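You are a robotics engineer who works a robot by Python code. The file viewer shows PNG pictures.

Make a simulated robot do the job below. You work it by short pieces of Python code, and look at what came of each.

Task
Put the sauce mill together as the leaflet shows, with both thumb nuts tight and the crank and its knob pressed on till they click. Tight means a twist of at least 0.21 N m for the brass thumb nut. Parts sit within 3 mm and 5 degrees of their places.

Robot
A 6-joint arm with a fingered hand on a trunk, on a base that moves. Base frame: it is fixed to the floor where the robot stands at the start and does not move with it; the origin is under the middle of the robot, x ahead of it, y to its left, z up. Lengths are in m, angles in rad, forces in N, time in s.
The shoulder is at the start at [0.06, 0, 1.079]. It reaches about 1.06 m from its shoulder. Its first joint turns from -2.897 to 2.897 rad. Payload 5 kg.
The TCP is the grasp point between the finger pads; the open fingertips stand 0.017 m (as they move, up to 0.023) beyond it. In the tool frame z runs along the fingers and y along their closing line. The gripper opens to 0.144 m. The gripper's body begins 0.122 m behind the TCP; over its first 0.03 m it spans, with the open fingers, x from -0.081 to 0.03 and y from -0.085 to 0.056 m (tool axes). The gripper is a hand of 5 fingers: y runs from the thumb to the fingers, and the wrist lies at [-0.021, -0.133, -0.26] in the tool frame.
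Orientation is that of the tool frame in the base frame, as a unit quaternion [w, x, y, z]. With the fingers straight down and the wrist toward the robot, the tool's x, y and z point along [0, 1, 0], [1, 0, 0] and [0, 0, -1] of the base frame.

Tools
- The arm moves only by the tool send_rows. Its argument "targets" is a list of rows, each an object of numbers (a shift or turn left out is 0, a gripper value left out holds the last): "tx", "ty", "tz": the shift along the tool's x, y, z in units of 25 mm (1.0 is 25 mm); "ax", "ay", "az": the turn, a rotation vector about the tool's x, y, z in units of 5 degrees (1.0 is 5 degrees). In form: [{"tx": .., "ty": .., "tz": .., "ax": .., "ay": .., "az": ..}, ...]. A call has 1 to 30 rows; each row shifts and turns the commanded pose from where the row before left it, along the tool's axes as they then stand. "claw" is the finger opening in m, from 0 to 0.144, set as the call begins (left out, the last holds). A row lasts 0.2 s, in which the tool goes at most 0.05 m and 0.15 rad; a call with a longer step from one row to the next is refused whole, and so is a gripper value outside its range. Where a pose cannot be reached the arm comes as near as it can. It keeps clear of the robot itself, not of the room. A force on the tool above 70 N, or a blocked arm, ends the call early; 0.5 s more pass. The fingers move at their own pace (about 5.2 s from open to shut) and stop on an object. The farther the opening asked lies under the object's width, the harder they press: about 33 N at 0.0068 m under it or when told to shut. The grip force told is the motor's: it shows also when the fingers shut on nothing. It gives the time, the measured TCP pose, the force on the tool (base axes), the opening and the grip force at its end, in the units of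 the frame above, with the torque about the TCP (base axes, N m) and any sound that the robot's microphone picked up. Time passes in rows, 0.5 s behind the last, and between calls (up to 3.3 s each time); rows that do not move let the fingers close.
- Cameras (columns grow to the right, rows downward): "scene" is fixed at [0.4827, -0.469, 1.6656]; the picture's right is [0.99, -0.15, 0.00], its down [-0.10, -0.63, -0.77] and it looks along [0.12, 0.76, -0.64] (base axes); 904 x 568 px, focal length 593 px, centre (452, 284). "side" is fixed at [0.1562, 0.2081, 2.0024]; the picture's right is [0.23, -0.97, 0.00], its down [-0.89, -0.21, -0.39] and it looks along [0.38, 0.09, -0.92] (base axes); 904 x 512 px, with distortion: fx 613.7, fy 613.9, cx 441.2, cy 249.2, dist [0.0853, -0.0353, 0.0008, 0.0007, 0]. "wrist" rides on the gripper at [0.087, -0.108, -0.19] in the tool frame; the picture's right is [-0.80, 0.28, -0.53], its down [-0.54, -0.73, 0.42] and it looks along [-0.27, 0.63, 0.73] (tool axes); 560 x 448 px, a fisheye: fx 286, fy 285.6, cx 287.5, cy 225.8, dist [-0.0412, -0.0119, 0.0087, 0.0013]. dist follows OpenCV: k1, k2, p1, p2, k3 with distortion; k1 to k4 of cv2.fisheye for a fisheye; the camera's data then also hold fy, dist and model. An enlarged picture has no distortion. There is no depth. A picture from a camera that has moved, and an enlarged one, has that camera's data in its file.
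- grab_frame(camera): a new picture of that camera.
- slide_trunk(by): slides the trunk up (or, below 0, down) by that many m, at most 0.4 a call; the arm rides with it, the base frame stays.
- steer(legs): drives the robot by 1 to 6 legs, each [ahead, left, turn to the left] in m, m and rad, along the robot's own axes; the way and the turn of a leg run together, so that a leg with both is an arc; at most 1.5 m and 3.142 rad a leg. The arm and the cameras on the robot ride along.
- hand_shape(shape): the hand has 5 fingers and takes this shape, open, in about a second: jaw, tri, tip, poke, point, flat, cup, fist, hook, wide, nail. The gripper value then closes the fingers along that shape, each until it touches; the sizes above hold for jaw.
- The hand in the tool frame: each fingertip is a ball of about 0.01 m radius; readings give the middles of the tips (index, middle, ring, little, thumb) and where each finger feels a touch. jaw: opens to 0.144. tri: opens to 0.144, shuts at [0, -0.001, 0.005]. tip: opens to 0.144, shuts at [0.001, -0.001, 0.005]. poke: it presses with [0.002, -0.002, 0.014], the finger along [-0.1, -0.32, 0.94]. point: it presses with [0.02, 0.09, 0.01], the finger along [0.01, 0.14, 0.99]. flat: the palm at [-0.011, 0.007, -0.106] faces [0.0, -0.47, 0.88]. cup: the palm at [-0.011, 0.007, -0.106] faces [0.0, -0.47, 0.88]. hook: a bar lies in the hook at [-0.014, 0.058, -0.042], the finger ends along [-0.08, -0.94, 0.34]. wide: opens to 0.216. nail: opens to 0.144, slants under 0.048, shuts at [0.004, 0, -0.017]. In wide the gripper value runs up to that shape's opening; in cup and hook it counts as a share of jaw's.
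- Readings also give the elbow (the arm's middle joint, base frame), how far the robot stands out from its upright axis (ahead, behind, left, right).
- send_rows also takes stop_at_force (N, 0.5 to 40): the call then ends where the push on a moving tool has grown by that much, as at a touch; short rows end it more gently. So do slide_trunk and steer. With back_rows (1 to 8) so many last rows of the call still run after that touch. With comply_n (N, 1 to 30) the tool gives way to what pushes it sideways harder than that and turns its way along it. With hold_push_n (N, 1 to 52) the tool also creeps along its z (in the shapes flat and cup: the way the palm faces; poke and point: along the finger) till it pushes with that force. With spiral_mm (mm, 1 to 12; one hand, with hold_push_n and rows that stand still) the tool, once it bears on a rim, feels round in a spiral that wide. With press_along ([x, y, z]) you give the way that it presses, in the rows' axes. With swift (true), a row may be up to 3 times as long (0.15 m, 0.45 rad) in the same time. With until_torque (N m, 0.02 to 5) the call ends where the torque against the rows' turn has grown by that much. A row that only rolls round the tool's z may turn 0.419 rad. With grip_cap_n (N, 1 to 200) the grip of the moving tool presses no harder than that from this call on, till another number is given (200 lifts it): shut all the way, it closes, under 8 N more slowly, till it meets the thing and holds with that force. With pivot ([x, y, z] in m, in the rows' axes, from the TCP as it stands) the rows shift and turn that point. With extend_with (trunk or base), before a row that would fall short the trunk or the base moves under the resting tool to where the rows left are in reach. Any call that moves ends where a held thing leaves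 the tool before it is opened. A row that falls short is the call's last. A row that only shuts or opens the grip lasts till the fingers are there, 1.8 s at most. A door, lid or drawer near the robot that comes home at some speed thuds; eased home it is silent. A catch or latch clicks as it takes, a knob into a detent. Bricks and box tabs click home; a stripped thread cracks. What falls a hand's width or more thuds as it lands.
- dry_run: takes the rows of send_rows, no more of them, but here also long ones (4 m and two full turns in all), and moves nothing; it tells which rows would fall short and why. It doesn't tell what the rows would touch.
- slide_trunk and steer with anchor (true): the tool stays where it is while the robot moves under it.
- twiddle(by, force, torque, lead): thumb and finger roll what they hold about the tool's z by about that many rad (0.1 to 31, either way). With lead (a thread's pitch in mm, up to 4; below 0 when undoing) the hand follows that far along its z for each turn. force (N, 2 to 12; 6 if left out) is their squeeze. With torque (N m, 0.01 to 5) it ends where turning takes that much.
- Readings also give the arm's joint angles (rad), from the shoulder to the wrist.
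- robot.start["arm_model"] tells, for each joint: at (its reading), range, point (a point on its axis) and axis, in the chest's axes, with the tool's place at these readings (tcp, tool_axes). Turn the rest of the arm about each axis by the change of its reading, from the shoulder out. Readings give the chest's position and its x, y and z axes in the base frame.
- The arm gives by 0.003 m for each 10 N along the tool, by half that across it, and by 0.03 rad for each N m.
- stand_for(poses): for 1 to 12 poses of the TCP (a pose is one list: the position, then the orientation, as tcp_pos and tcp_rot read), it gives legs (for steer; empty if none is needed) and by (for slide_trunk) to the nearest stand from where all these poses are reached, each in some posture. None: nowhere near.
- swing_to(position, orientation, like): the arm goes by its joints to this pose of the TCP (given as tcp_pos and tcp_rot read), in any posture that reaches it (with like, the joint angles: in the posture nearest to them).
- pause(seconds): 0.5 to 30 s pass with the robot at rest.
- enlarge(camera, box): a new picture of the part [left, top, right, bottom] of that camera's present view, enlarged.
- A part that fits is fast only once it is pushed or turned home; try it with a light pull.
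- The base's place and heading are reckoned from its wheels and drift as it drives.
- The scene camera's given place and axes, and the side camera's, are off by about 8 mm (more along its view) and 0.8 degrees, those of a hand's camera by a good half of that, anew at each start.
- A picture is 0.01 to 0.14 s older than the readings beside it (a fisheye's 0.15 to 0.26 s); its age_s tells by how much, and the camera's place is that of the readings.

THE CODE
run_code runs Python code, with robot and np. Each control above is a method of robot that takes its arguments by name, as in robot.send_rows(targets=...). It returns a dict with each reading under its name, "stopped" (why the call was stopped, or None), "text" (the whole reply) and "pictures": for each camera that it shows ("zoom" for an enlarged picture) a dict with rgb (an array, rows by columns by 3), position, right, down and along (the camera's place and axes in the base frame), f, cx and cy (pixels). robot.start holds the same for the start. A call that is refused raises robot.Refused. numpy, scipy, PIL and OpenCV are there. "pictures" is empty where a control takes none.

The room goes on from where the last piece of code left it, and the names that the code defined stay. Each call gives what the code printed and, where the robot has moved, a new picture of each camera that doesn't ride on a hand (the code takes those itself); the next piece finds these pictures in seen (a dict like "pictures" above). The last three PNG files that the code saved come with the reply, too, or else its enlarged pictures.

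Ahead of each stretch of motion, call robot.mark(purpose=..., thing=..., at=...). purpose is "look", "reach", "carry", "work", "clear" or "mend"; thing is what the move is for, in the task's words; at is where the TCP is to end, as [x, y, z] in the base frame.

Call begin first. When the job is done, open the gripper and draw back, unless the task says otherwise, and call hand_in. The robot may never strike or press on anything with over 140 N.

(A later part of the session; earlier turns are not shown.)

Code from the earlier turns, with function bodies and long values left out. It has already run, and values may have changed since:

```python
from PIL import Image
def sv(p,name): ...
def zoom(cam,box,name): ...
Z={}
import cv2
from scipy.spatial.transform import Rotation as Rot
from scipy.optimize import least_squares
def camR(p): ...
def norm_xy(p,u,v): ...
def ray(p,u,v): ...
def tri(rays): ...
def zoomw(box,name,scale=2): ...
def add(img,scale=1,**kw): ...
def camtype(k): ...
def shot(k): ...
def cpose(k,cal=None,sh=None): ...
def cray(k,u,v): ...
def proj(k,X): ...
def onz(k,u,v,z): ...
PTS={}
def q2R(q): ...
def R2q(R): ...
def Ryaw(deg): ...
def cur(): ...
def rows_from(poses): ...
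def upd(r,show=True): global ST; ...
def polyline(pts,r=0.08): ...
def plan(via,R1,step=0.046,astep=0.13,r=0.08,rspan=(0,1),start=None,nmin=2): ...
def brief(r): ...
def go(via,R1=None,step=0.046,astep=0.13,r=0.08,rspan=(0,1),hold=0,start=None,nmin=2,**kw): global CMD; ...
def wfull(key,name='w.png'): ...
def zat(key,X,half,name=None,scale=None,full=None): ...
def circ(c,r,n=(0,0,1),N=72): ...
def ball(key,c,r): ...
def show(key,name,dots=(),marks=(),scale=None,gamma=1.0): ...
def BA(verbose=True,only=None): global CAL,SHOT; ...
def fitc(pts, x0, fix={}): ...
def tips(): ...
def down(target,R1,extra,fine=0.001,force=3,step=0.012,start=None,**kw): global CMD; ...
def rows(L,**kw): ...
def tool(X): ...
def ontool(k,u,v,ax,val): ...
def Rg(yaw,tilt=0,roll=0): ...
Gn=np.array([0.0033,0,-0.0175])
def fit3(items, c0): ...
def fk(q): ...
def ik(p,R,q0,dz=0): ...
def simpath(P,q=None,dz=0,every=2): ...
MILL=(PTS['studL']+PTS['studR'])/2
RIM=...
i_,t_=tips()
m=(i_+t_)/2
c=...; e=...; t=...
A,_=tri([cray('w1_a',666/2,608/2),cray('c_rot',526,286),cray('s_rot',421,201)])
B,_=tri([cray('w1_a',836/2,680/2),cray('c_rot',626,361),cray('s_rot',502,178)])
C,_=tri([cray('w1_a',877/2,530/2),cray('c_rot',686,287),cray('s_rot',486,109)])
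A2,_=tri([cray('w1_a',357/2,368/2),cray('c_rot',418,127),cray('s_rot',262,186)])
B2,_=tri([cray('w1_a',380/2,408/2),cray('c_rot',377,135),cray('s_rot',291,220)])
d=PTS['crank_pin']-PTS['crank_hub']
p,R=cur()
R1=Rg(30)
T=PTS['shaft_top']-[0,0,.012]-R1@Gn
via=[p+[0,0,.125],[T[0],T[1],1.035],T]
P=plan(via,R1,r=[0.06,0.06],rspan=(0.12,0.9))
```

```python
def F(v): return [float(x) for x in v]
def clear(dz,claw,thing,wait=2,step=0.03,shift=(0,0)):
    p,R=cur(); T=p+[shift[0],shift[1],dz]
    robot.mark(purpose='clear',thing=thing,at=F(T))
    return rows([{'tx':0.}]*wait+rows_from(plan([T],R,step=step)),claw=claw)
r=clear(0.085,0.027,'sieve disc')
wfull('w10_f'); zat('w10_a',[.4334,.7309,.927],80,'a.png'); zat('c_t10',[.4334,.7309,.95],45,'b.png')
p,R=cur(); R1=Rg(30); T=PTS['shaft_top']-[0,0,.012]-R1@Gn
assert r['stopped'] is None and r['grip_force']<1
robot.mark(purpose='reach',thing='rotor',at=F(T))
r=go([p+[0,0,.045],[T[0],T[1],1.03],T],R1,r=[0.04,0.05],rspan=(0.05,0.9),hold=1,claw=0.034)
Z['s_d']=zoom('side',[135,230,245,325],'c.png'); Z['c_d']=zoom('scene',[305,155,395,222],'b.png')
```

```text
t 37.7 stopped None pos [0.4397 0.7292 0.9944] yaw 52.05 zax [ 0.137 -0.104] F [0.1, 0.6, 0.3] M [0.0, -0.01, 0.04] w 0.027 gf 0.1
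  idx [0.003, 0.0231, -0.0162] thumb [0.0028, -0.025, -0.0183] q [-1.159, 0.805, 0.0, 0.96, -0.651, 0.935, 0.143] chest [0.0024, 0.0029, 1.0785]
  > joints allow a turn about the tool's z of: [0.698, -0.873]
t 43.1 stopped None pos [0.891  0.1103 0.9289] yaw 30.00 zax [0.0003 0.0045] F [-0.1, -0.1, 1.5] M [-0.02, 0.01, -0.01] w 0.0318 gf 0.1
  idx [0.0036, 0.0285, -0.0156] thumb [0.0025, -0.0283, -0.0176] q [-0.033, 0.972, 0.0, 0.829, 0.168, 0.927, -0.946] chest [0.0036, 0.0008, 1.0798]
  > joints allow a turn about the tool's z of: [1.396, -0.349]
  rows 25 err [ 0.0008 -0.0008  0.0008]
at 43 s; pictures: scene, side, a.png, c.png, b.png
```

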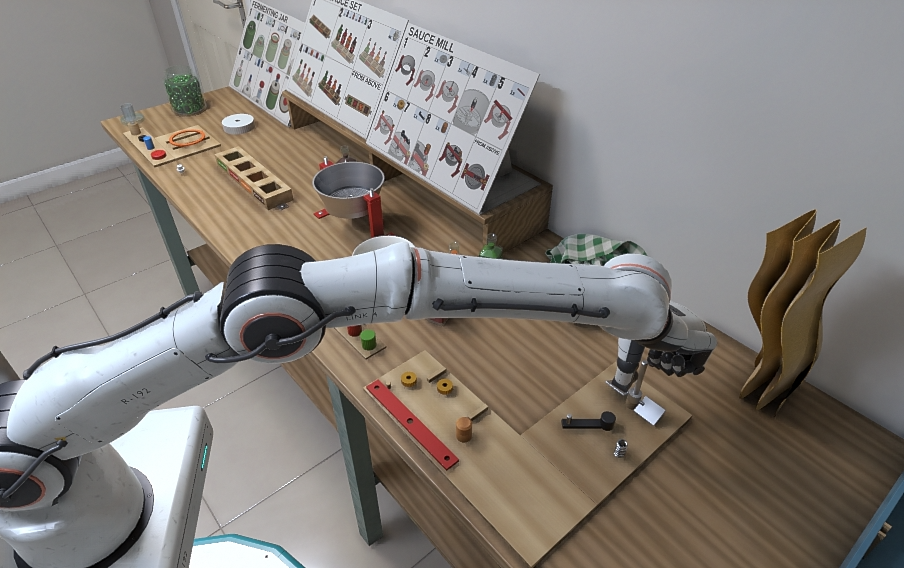

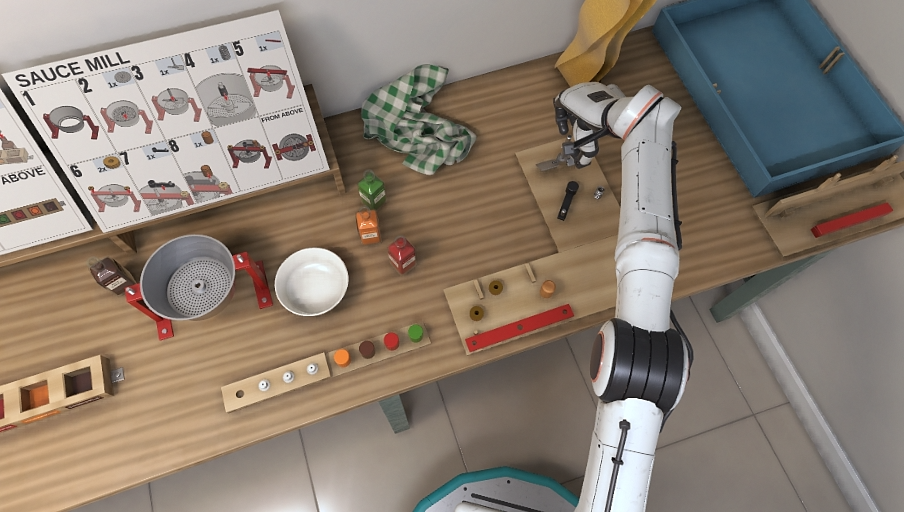

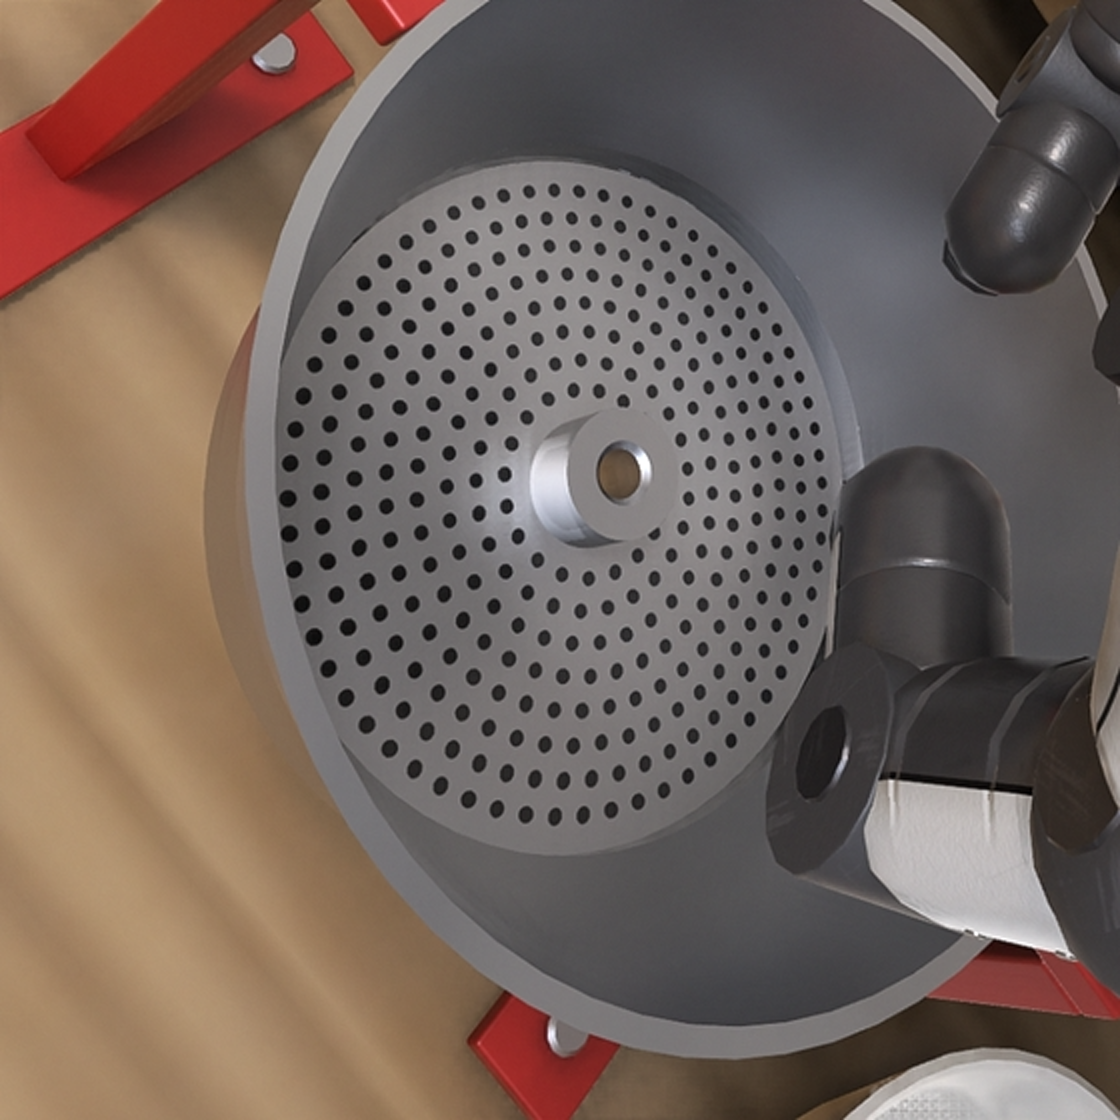

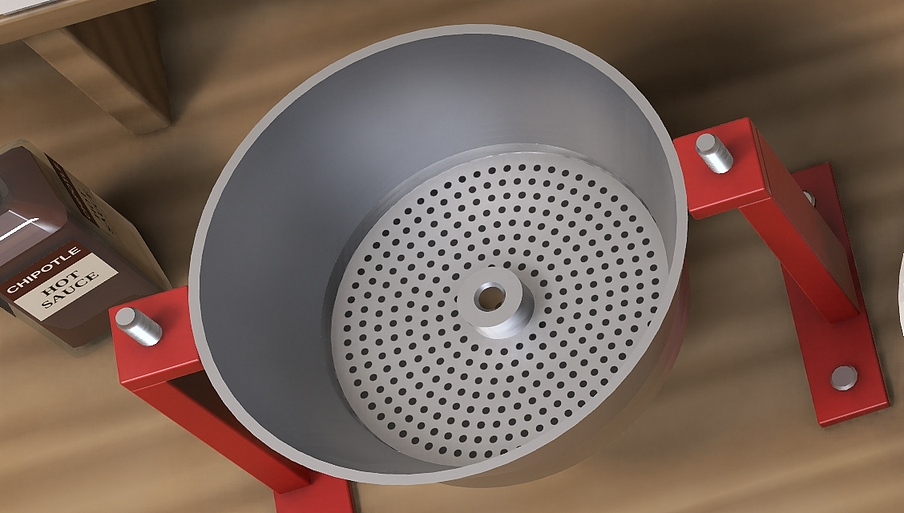

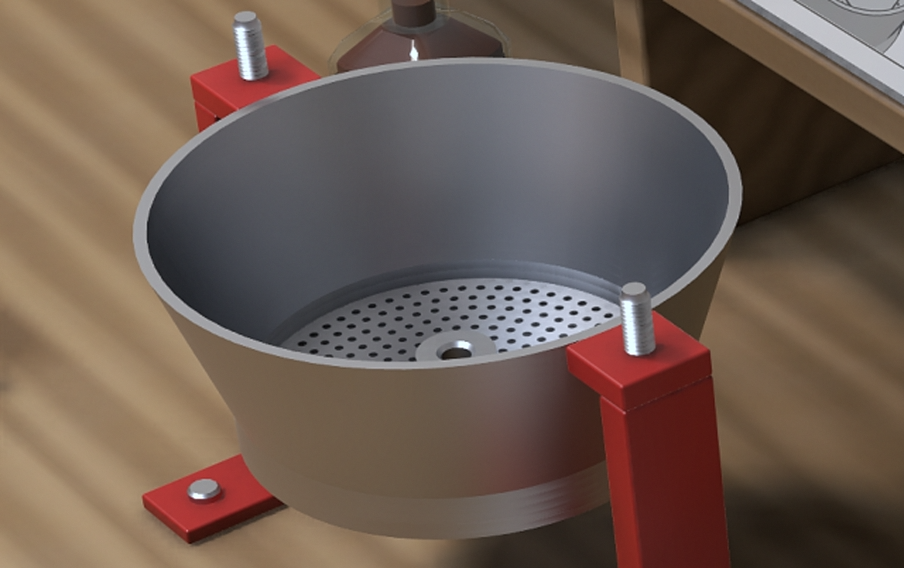

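```python
def look(n,hw=45,hc=45,dz=0,side=True,gamma=0.7,dots=None):
    i_,t_=tips(); m=(i_+t_)/2+[0,0,dz]
    r=robot.grab_frame(camera='wrist'); Z[f'w{n}_f']=r['pictures']['wrist']
    zat(f'w{n}_a',m,hw); zat(f'c_t{n}',m,hc)
    L=[(f'w{n}_a','a.png'),(f'c_t{n}','b.png')]
    if side: zat(f's_t{n}',m,hc*1.2); L.append((f's_t{n}','c.png'))
    for k,f in L: show(k,f,dots or [],[i_,t_],gamma=gamma)
look(11,dots=[circ(PTS['shaft_top'],.004)])
print(tool(PTS['shaft_top']))
```

```text
[ 0.0045 -0.0002 -0.0286]
at 43 s; pictures: a.png, b.png, c.png
```

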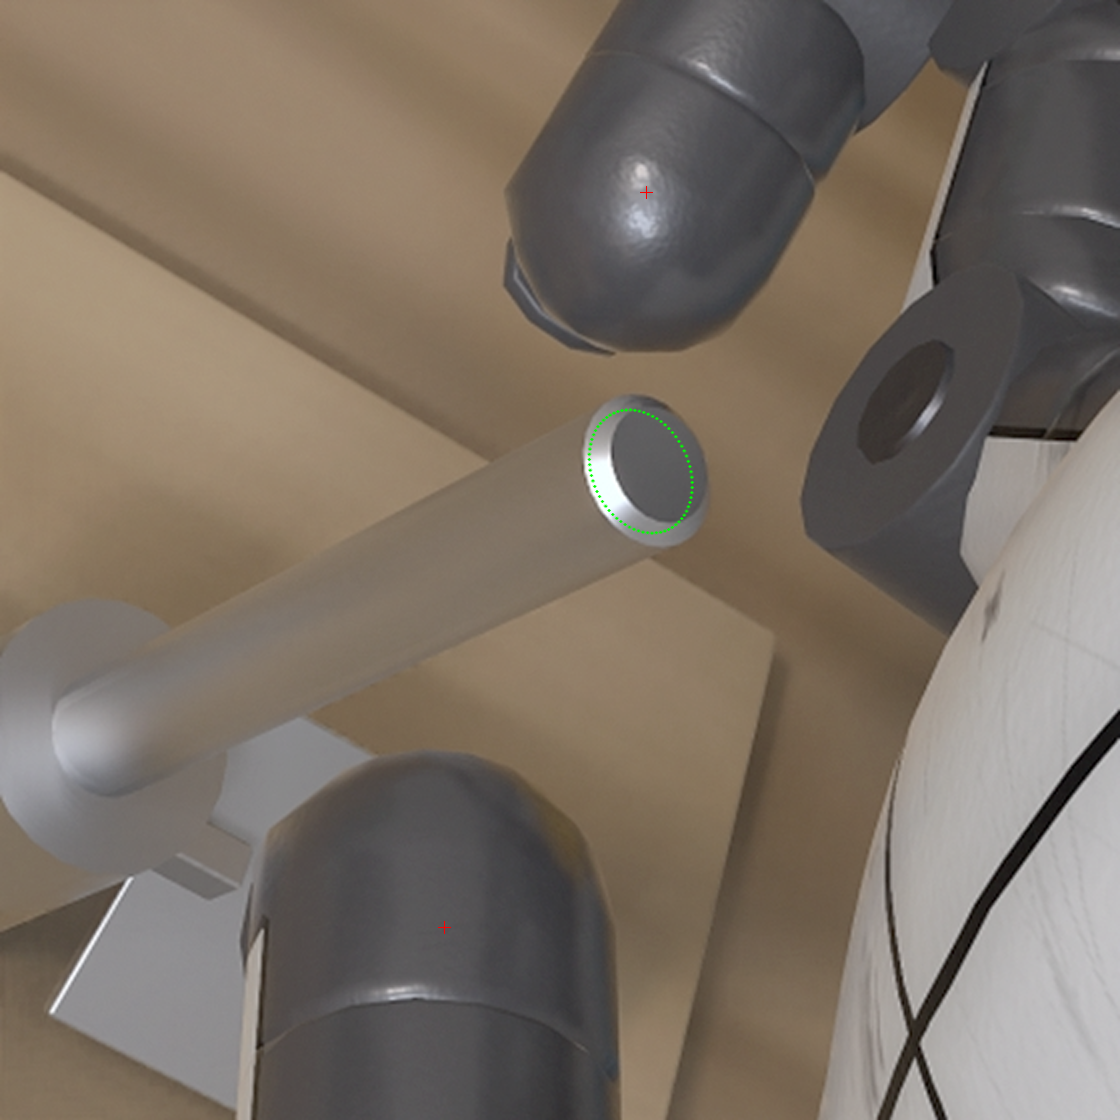

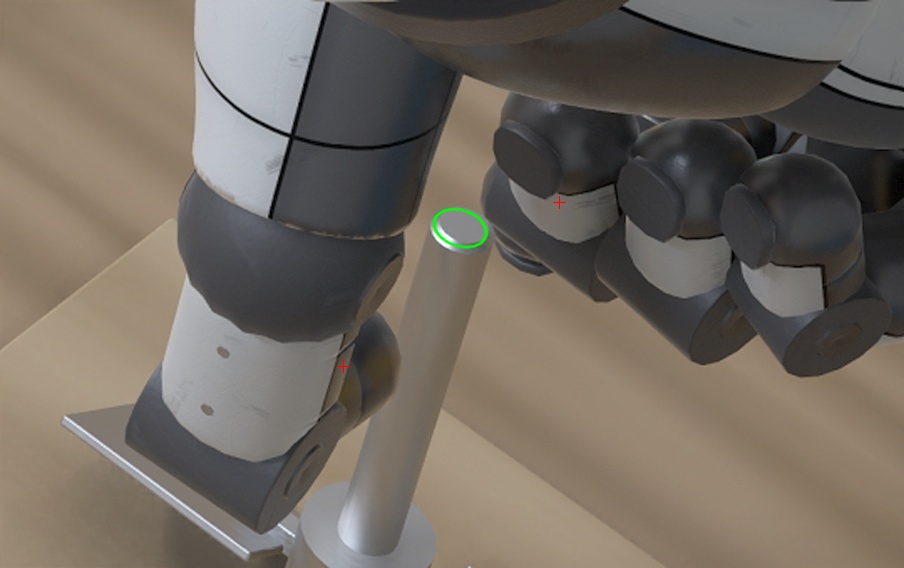

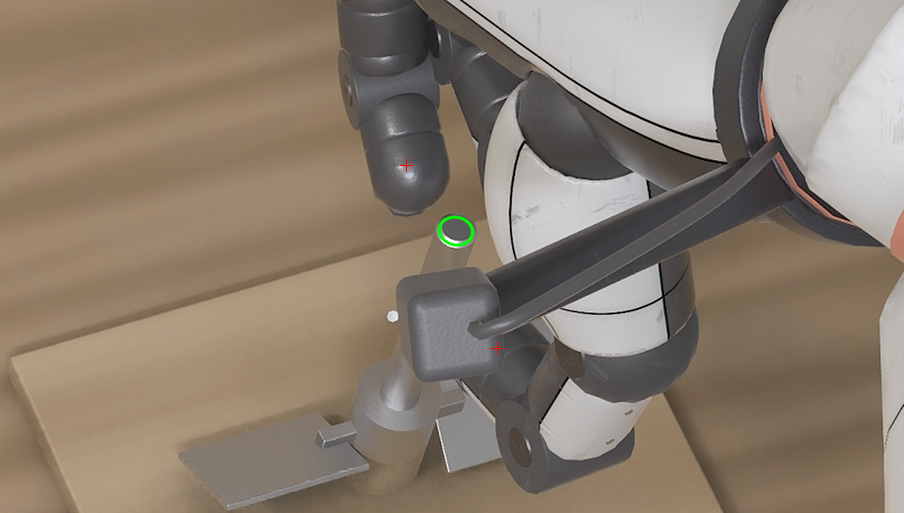

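```python
add('s_d',hub=(490,296)); add('c_d',hub=(456,350)); add('w10_a',2,hub=(624,473))
add('w11_a',2,shaft_top=(658,464),b2_c2=(776,635))
r=rows([{'ty':0.001/0.025}]+[{'tx':0.}]*4,claw=0.0,grip_cap_n=14)
look(12,dots=[circ(PTS['shaft_top'],.004)],side=False)
```

```text
t 44.6 stopped None pos [0.8903 0.1101 0.9285] yaw 30.00 zax [0.001  0.0017] F [1.5, 1.3, 0.7] M [0.0, 0.0, -0.03] w 0.0047 gf 12.1
  idx [0.0045, 0.0124, -0.0147] thumb [0.0029, -0.0158, -0.0166] q [-0.033, 0.979, 0.0, 0.819, 0.166, 0.93, -0.942] chest [0.0036, 0.0008, 1.0798]
  > mean force: [0.05, 0.12, 0.02]
  > touch: [[0.0042, 0.0044, -0.0153], -, -, -, [0.0035, -0.0067, -0.0169]]
  > joints allow a turn about the tool's z of: [1.396, -0.349]
at 45 s; pictures: scene, side, a.png, b.png
```

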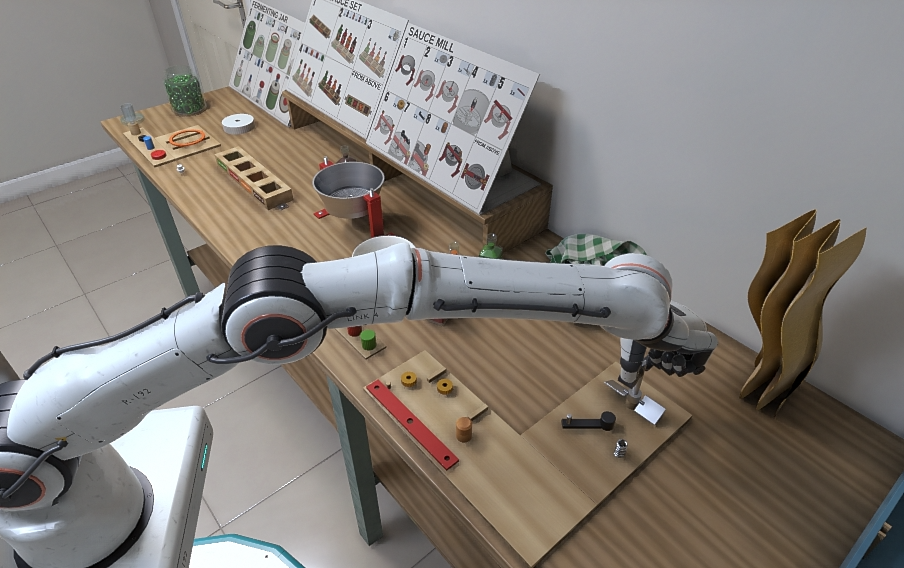

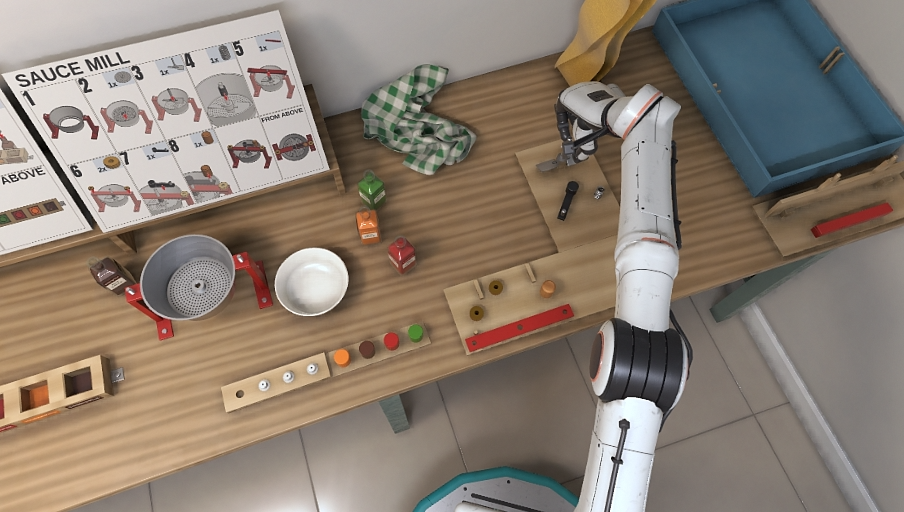

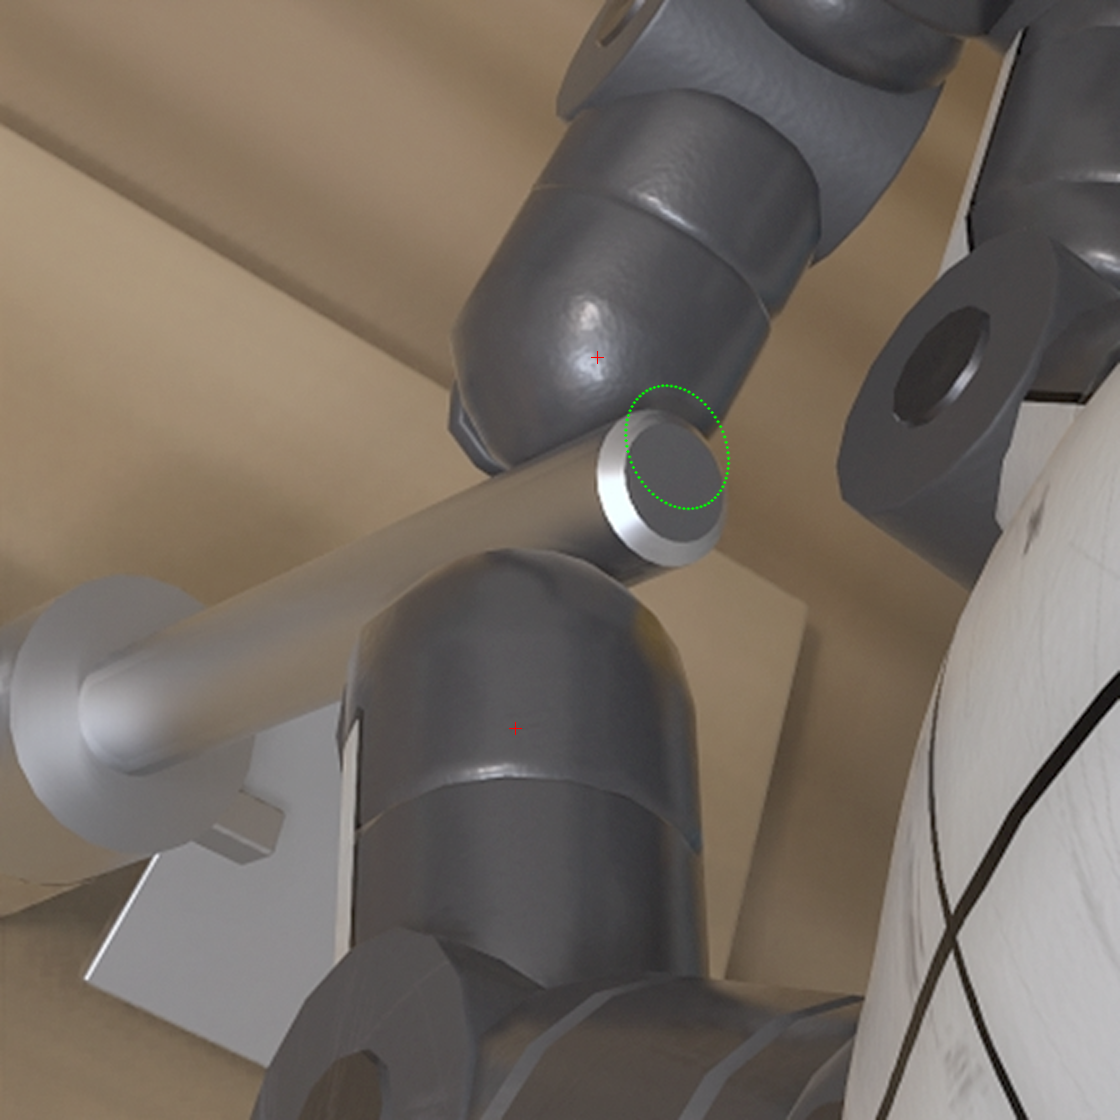

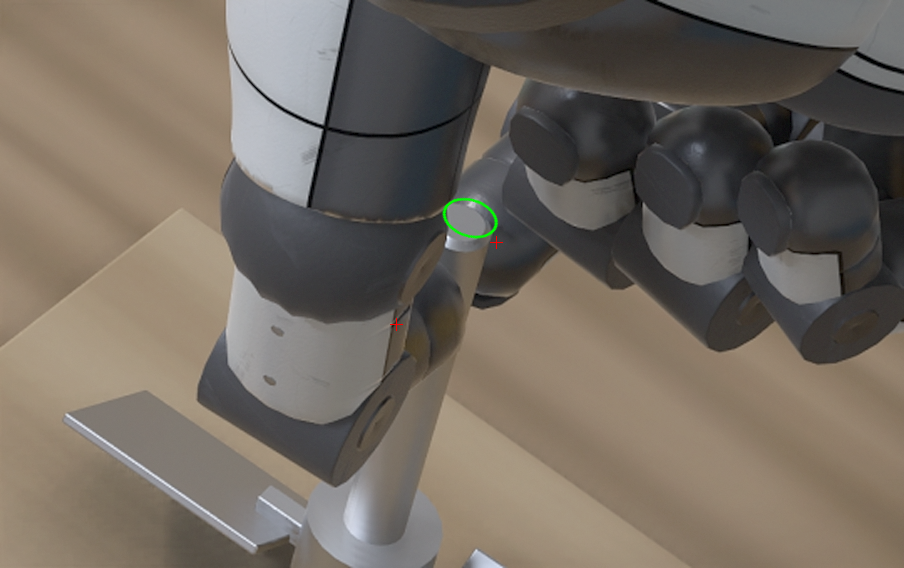

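```python
BA(only=['hub','studL','studR'])
robot.mark(purpose='carry',thing='rotor',at=[0.4345,0.728,0.988])
p,R=cur()
r=go([p+[0,0,0.045]],R,step=0.012,hold=1)
look(13,hw=70,hc=70,dz=-0.05)
```

```text
rms 0.5937668451315732
{'side': array([ 0.0012, -0.0002, -0.0013,  0.0003,  0.0032,  0.0036]), 'scene': array([ 0.0075, -0.0003, -0.001 , -0.0099, -0.0018, -0.0016]), 'wrist': array([-0.002 , -0.0047,  0.0005,  0.0051,  0.0039, -0.0084])}
{'w0': array([-0.0001, -0.0003, -0.0004,  0.0011, -0.0011,  0.0013]), 'w1': array([ 0.0003,  0.0002,  0.0018, -0.0008,  0.0003, -0.0016]), 'w10': array([ 0.0002, -0.    ,  0.    ,  0.0001,  0.0004, -0.0001]), 'w11': array([-0.0007,  0.0002, -0.    ,  0.0001,  0.0004, -0.0003]), 'w2': array([ 0.0005, -0.0001, -0.0007, -0.0005,  0.0009, -0.0003]), 'w8': array([-0.0003, -0.0001,  0.0001,  0.0002, -0.0007,  0.0005])}
big lf1 c_leaf [-0.3589  2.7774]
big hub8 c_t8 [-1.2938  2.3969]
prior idx1 [0.0005 0.0002 0.0002]
prior th1 [-0.0007 -0.0008 -0.0006]
prior idx2 [0.0002 0.0001 0.0001]
prior th2 [-0.0005  0.0002  0.    ]
studL [0.3836 0.8112 0.9893] [0.001  0.0008 0.0012]
studR [0.4832 0.651  0.9895] [0.0009 0.0007 0.0012]
hub [0.4328 0.7304 0.9268] [0.0009 0.0008 0.0012]
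t 46.1 stopped None pos [0.8915 0.1098 0.9735] yaw 30.00 zax [0. 0.] F [-0.1, 0.5, -1.0] M [0.06, -0.01, 0.0] w 0.0044 gf 14.2
  idx [0.0053, 0.0098, -0.0166] thumb [0.0028, -0.0148, -0.0183] q [-0.033, 0.96, 0.0, 0.742, 0.099, 1.035, -0.927] chest [0.0037, 0.0008, 1.0798]
  > touch: [[0.0044, 0.0027, -0.0166], -, -, -, [0.0034, -0.0068, -0.0173]]
  > joints allow a turn about the tool's z of: [1.222, -0.175]
  rows 7 err [ 0.0012 -0.0003  0.    ]
at 46 s; pictures: scene, side, a.png, b.png, c.png
```

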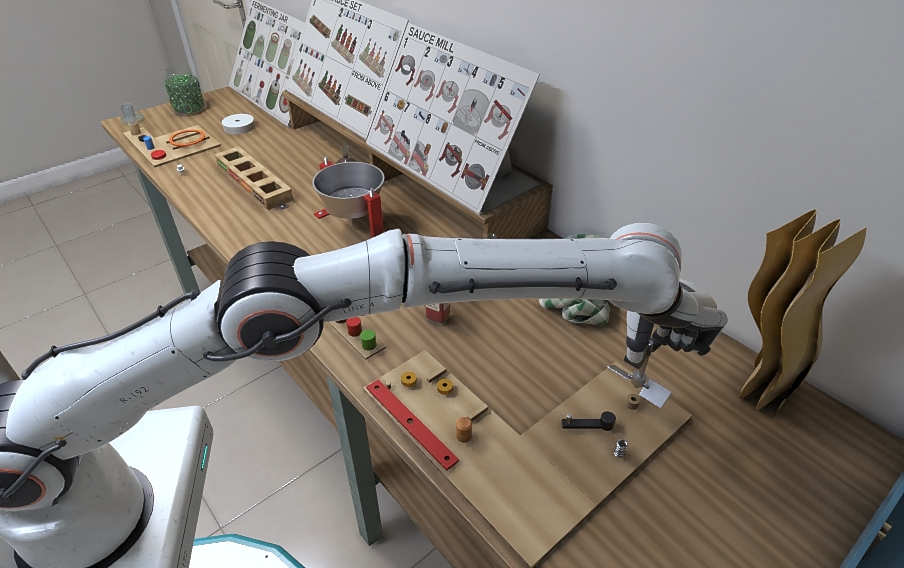

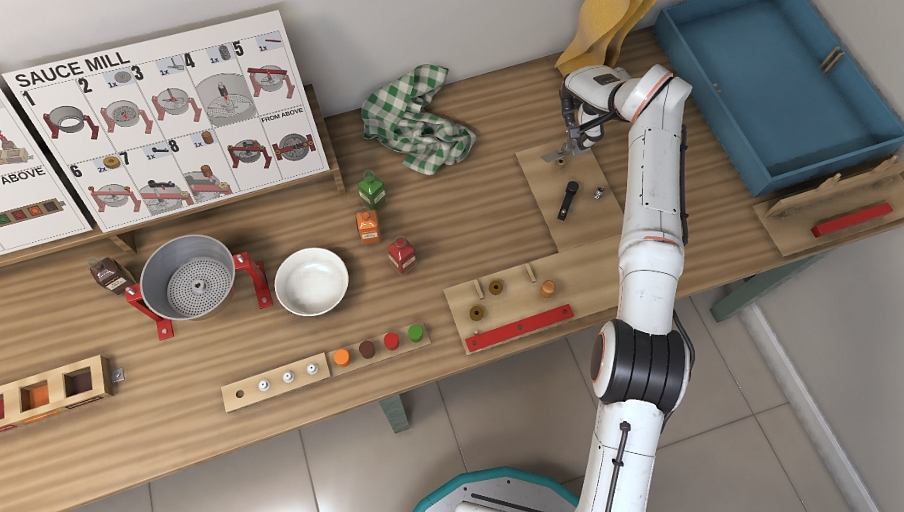

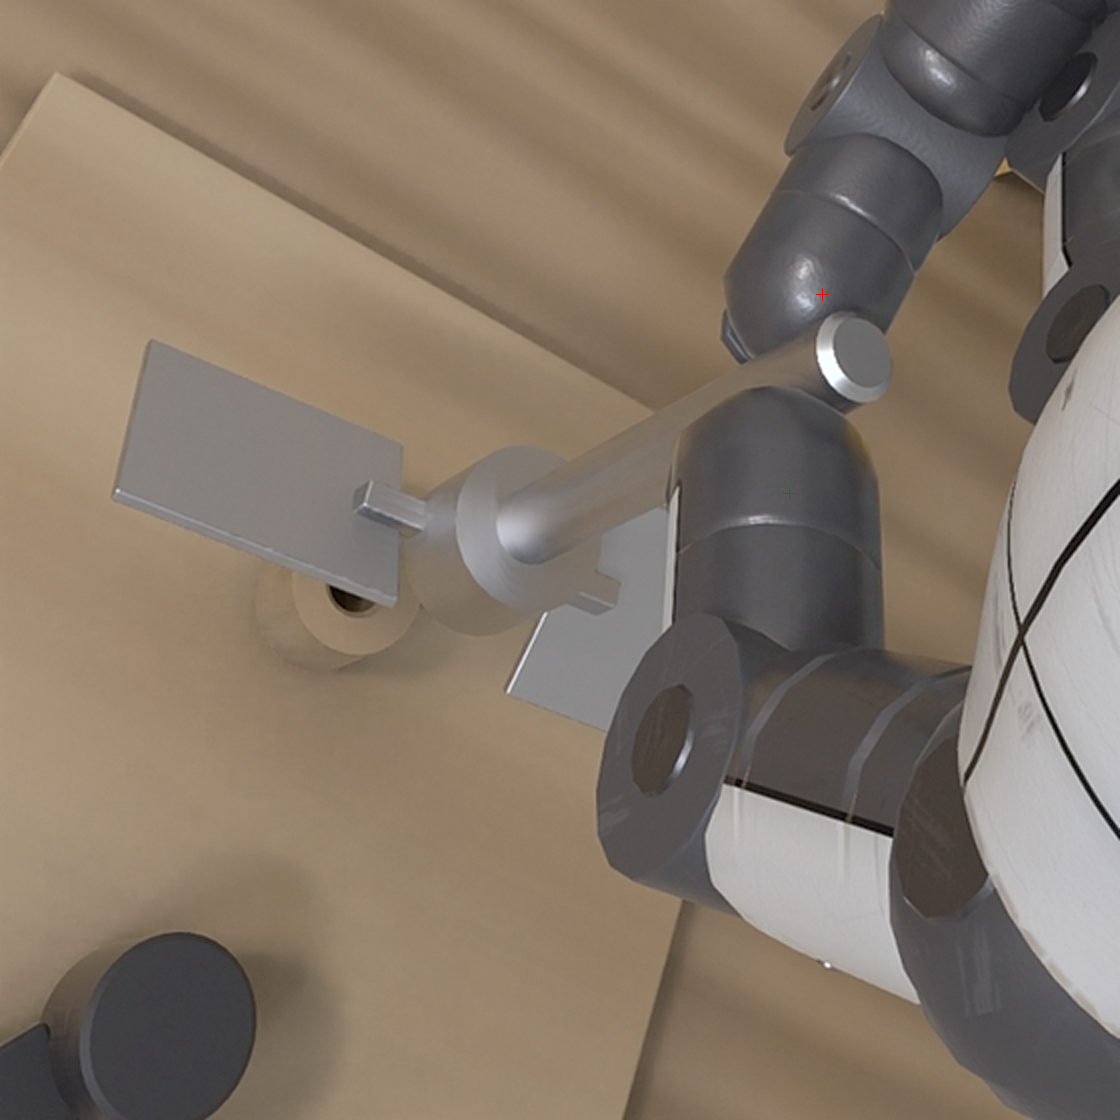

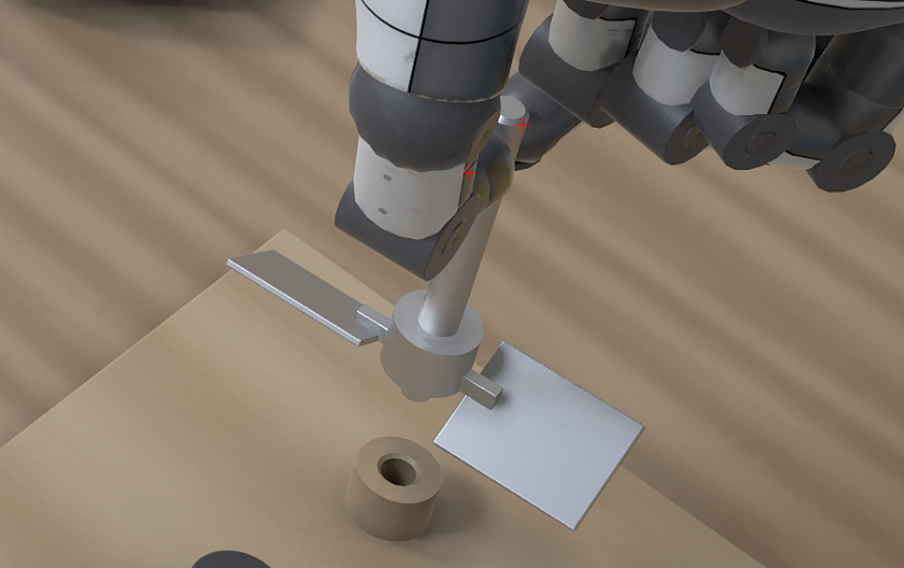

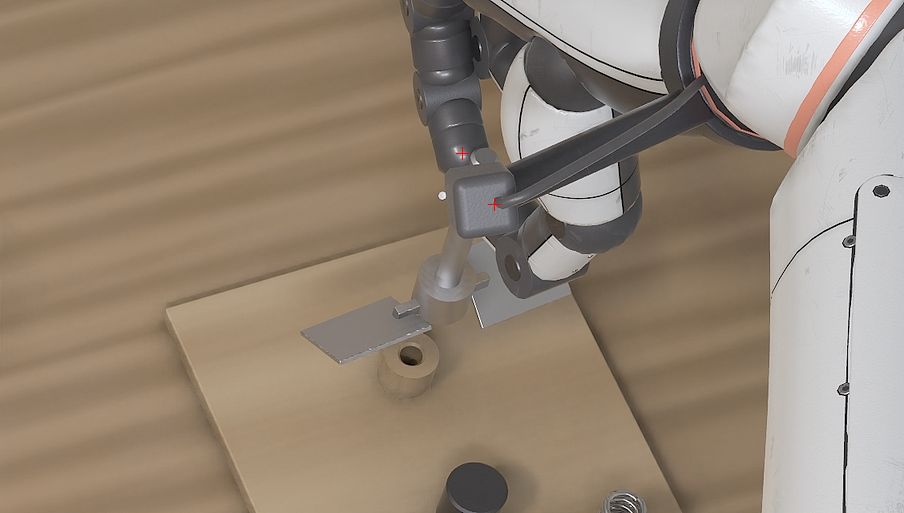

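```python
# rotor model: origin at shaft top, x along the blades
top0=PTS['shaft_top']; 
A,_=tri([cray('w1_a',666/2,608/2),cray('c_rot',526,286),cray('s_rot',421,201)]);B,_=tri([cray('w1_a',836/2,680/2),cray('c_rot',626,361),cray('s_rot',502,178)])
C,_=tri([cray('w1_a',877/2,530/2),cray('c_rot',686,287),cray('s_rot',486,109)])
A2,_=tri([cray('w1_a',357/2,368/2),cray('c_rot',418,127),cray('s_rot',262,186)]);B2,_=tri([cray('w1_a',380/2,408/2),cray('c_rot',377,135),cray('s_rot',291,220)])
Rz=lambda d: Rot.from_euler('z',d,degrees=True).as_matrix()
RM={k:Rz(59.1)@(v-top0) for k,v in dict(top=top0,A=A,B=B,C=C,A2=A2,B2=B2).items()}; print(RM)
def fitpose(model,items,x0):
    def res(x):
        Rm=Rot.from_rotvec([x[3],x[4],0]).as_matrix()@Rz(np.degrees(x[5])); out=[]
        for k,s,dct in items:
            for n,(u,v) in dct.items():
                o,d=cray(k,u/s,v/s); out+=list(np.cross(x[:3]+Rm@model[n]-o,d))
        return out
    s=least_squares(res,np.r_[x0[:3],0,0,np.radians(x0[3])],x_scale=.001); x=s.x
    Rm=Rot.from_rotvec([x[3],x[4],0]).as_matrix()@Rz(np.degrees(x[5]))
    print('pos',x[:3],'axis tilt deg',np.degrees(Rm[:2,2]),'yaw',np.degrees(x[5]).round(1),'res',np.abs(s.fun).max().round(5)); return x[:3],Rm
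o,Rm=fitpose(RM,[('w13_a',2,dict(top=(861,353),A2=(151,340),B2=(117,491),A=(509,692))),('c_t13',1,dict(top=(511,108),A=(435,441),B=(574,528),C=(644,427),A2=(272,250),B2=(229,260))),('s_t13',1,dict(A2=(301,331),B2=(340,361),A=(482,327)))],list(top0+[0,0,.045])+[-55])
print(tool(o),tool(o+Rm@[0,0,-.1]))
r=upd(robot.pause(seconds=1.0),False); brief(r)
k0=Z['w13_a']; zat('w13_b',sum(tips())/2+[0,0,-.05],70)
a=Z['w13_a']; b=Z['w13_b']
M=np.array([[a['f']/b['f'],0,a['cx']-b['cx']*a['f']/b['f']],[0,a['f']/b['f'],a['cy']-b['cy']*a['f']/b['f']]])
bw=cv2.warpAffine(b['rgb'],M,(560,560)); g=np.dstack([a['rgb'][...,1],bw[...,1],bw[...,1]]); Image.fromarray(g).resize((1120,1120)).save('a.png')
```

```text
{'top': array([0., 0., 0.]), 'A': array([ 0.0133, -0.0129, -0.099 ]), 'B': array([ 0.0519, -0.0129, -0.0987]), 'C': array([ 0.0516,  0.0135, -0.0823]), 'A2': array([-0.0515,  0.0141, -0.0991]), 'B2': array([-0.0511, -0.0133, -0.0824])}
pos [0.8878 0.1131 1.0033] axis tilt deg [1.8513 1.1818] yaw -53.1 res 0.00105
[ 0.0047 -0.0015 -0.0298] [ 0.0046 -0.0053  0.0701]
t 47.1 stopped None pos [0.8915 0.11   0.9732] yaw 30.00 zax [0.001  0.0017] F [-0.1, 0.2, -1.4] M [-0.01, -0.02, -0.02] w 0.0044 gf 14.2
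  idx [0.0053, 0.0098, -0.0166] thumb [0.0028, -0.0148, -0.0183] q [-0.033, 0.962, 0.0, 0.74, 0.099, 1.037, -0.927] chest [0.0037, 0.0008, 1.0798]
  > mean force: [0.27, 0.11, -1.11]
  > touch: [[0.0042, 0.0036, -0.0157], -, -, -, [0.0027, -0.0069, -0.0173]]
at 47 s; pictures: scene, side, a.png
```

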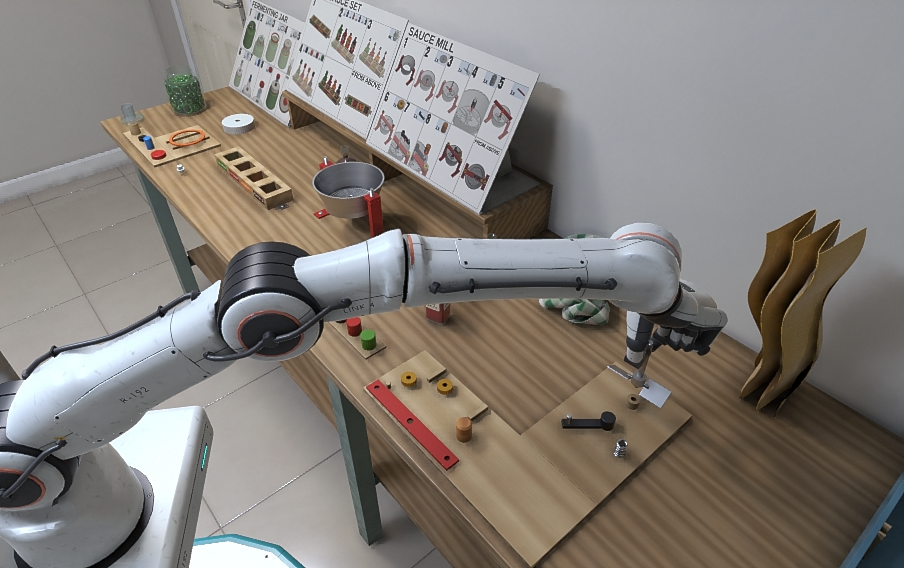

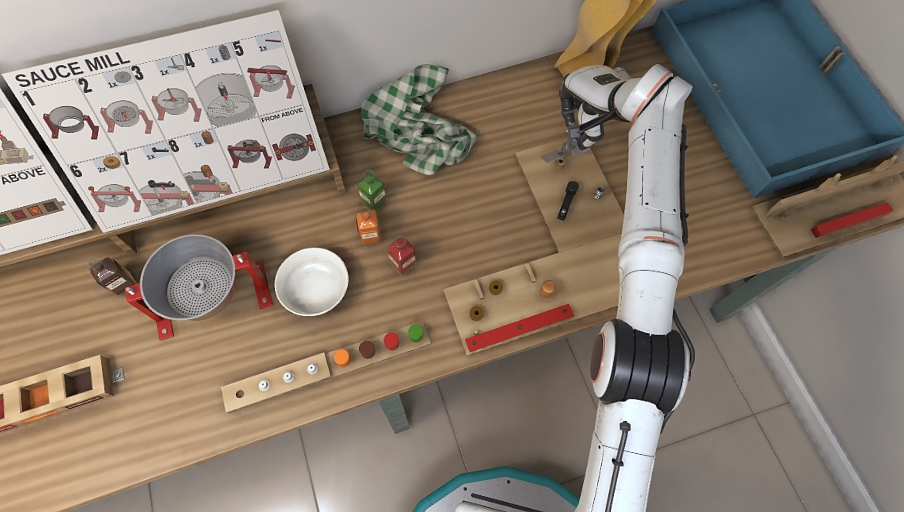

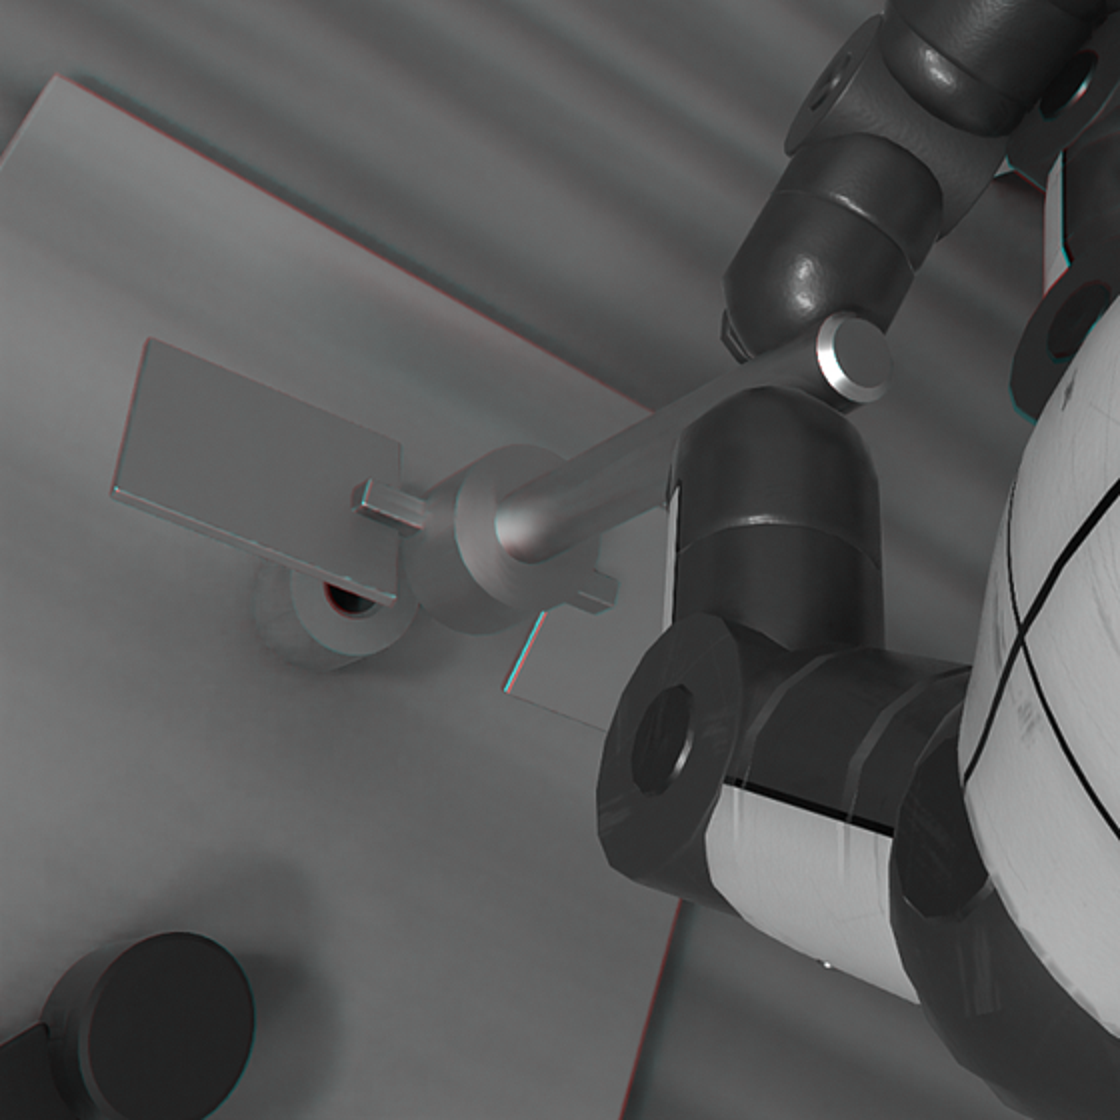

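```python
PIN=np.array([0.0046,-0.0053,0.0701]); HUB=PTS['hub']
p,R=cur(); R1=Rg(26,-2.2); T=HUB+[0,0,0.016]-R1@PIN
via=[[0.84,0.15,1.09],[T[0]+0.003,T[1]-0.012,1.092],T]
P=plan(via,R1,step=0.044,r=[0.08,0.04]); print(len(P)); q=simpath(P,every=3)
d=robot.dry_run(targets=rows_from(P))['text'].splitlines()[0]; print(d)
if d.startswith('every'):
    r=go(via,R1,step=0.044,r=[0.08,0.04],hold=2)
    look(14,hw=70,hc=45,dz=-0.05)
```

```text
25
0 [0.892 0.11  0.973] [-0.03  0.96  0.75  0.1   1.03 -0.93] 0.0
3 [0.871 0.126 1.019] [-0.06  0.85  0.83  0.07  1.05 -0.89] 0.0
6 [0.807 0.197 1.089] [-0.17  0.61  1.06 -0.    1.01 -0.72] 0.0
9 [0.731 0.304 1.091] [-0.37  0.45  1.3  -0.11  0.86 -0.41] 0.0
12 [0.655 0.412 1.091] [-0.6   0.39  1.38 -0.32  0.82 -0.05] 0.0
15 [0.579 0.519 1.091] [-0.83  0.42  1.33 -0.55  0.89  0.27] 0.0
18 [0.503 0.627 1.092] [-1.03  0.56  1.14 -0.73  1.05  0.46] 0.0
21 [0.44  0.719 1.065] [-1.19  0.77  0.87 -0.84  1.2   0.56] 0.0
24 [0.437 0.727 1.013] [-1.19  0.8   0.93 -0.85  1.1   0.67] 0.0
every row is in reach
t 53.4 stopped None pos [0.4349 0.7283 1.0115] yaw 25.99 zax [0.0345 0.0138] F [0.1, -0.4, -0.8] M [-0.01, -0.02, -0.01] w 0.0044 gf 14.2
  idx [0.0053, 0.0098, -0.0166] thumb [0.0052, -0.0146, -0.0188] q [-1.194, 0.803, 0.0, 0.932, -0.855, 1.103, 0.667] chest [0.0015, 0.0027, 1.0794]
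  > mean force: [0.09, 0.13, -0.98]
  > touch: [[0.0039, 0.0028, -0.0159], -, -, -, [0.0058, -0.0074, -0.0183]]
  > joints allow a turn about the tool's z of: [0.349, -1.396]
  rows 26 err [-0.0023  0.0009 -0.0016]
at 53 s; pictures: scene, side, a.png, b.png, c.png
```

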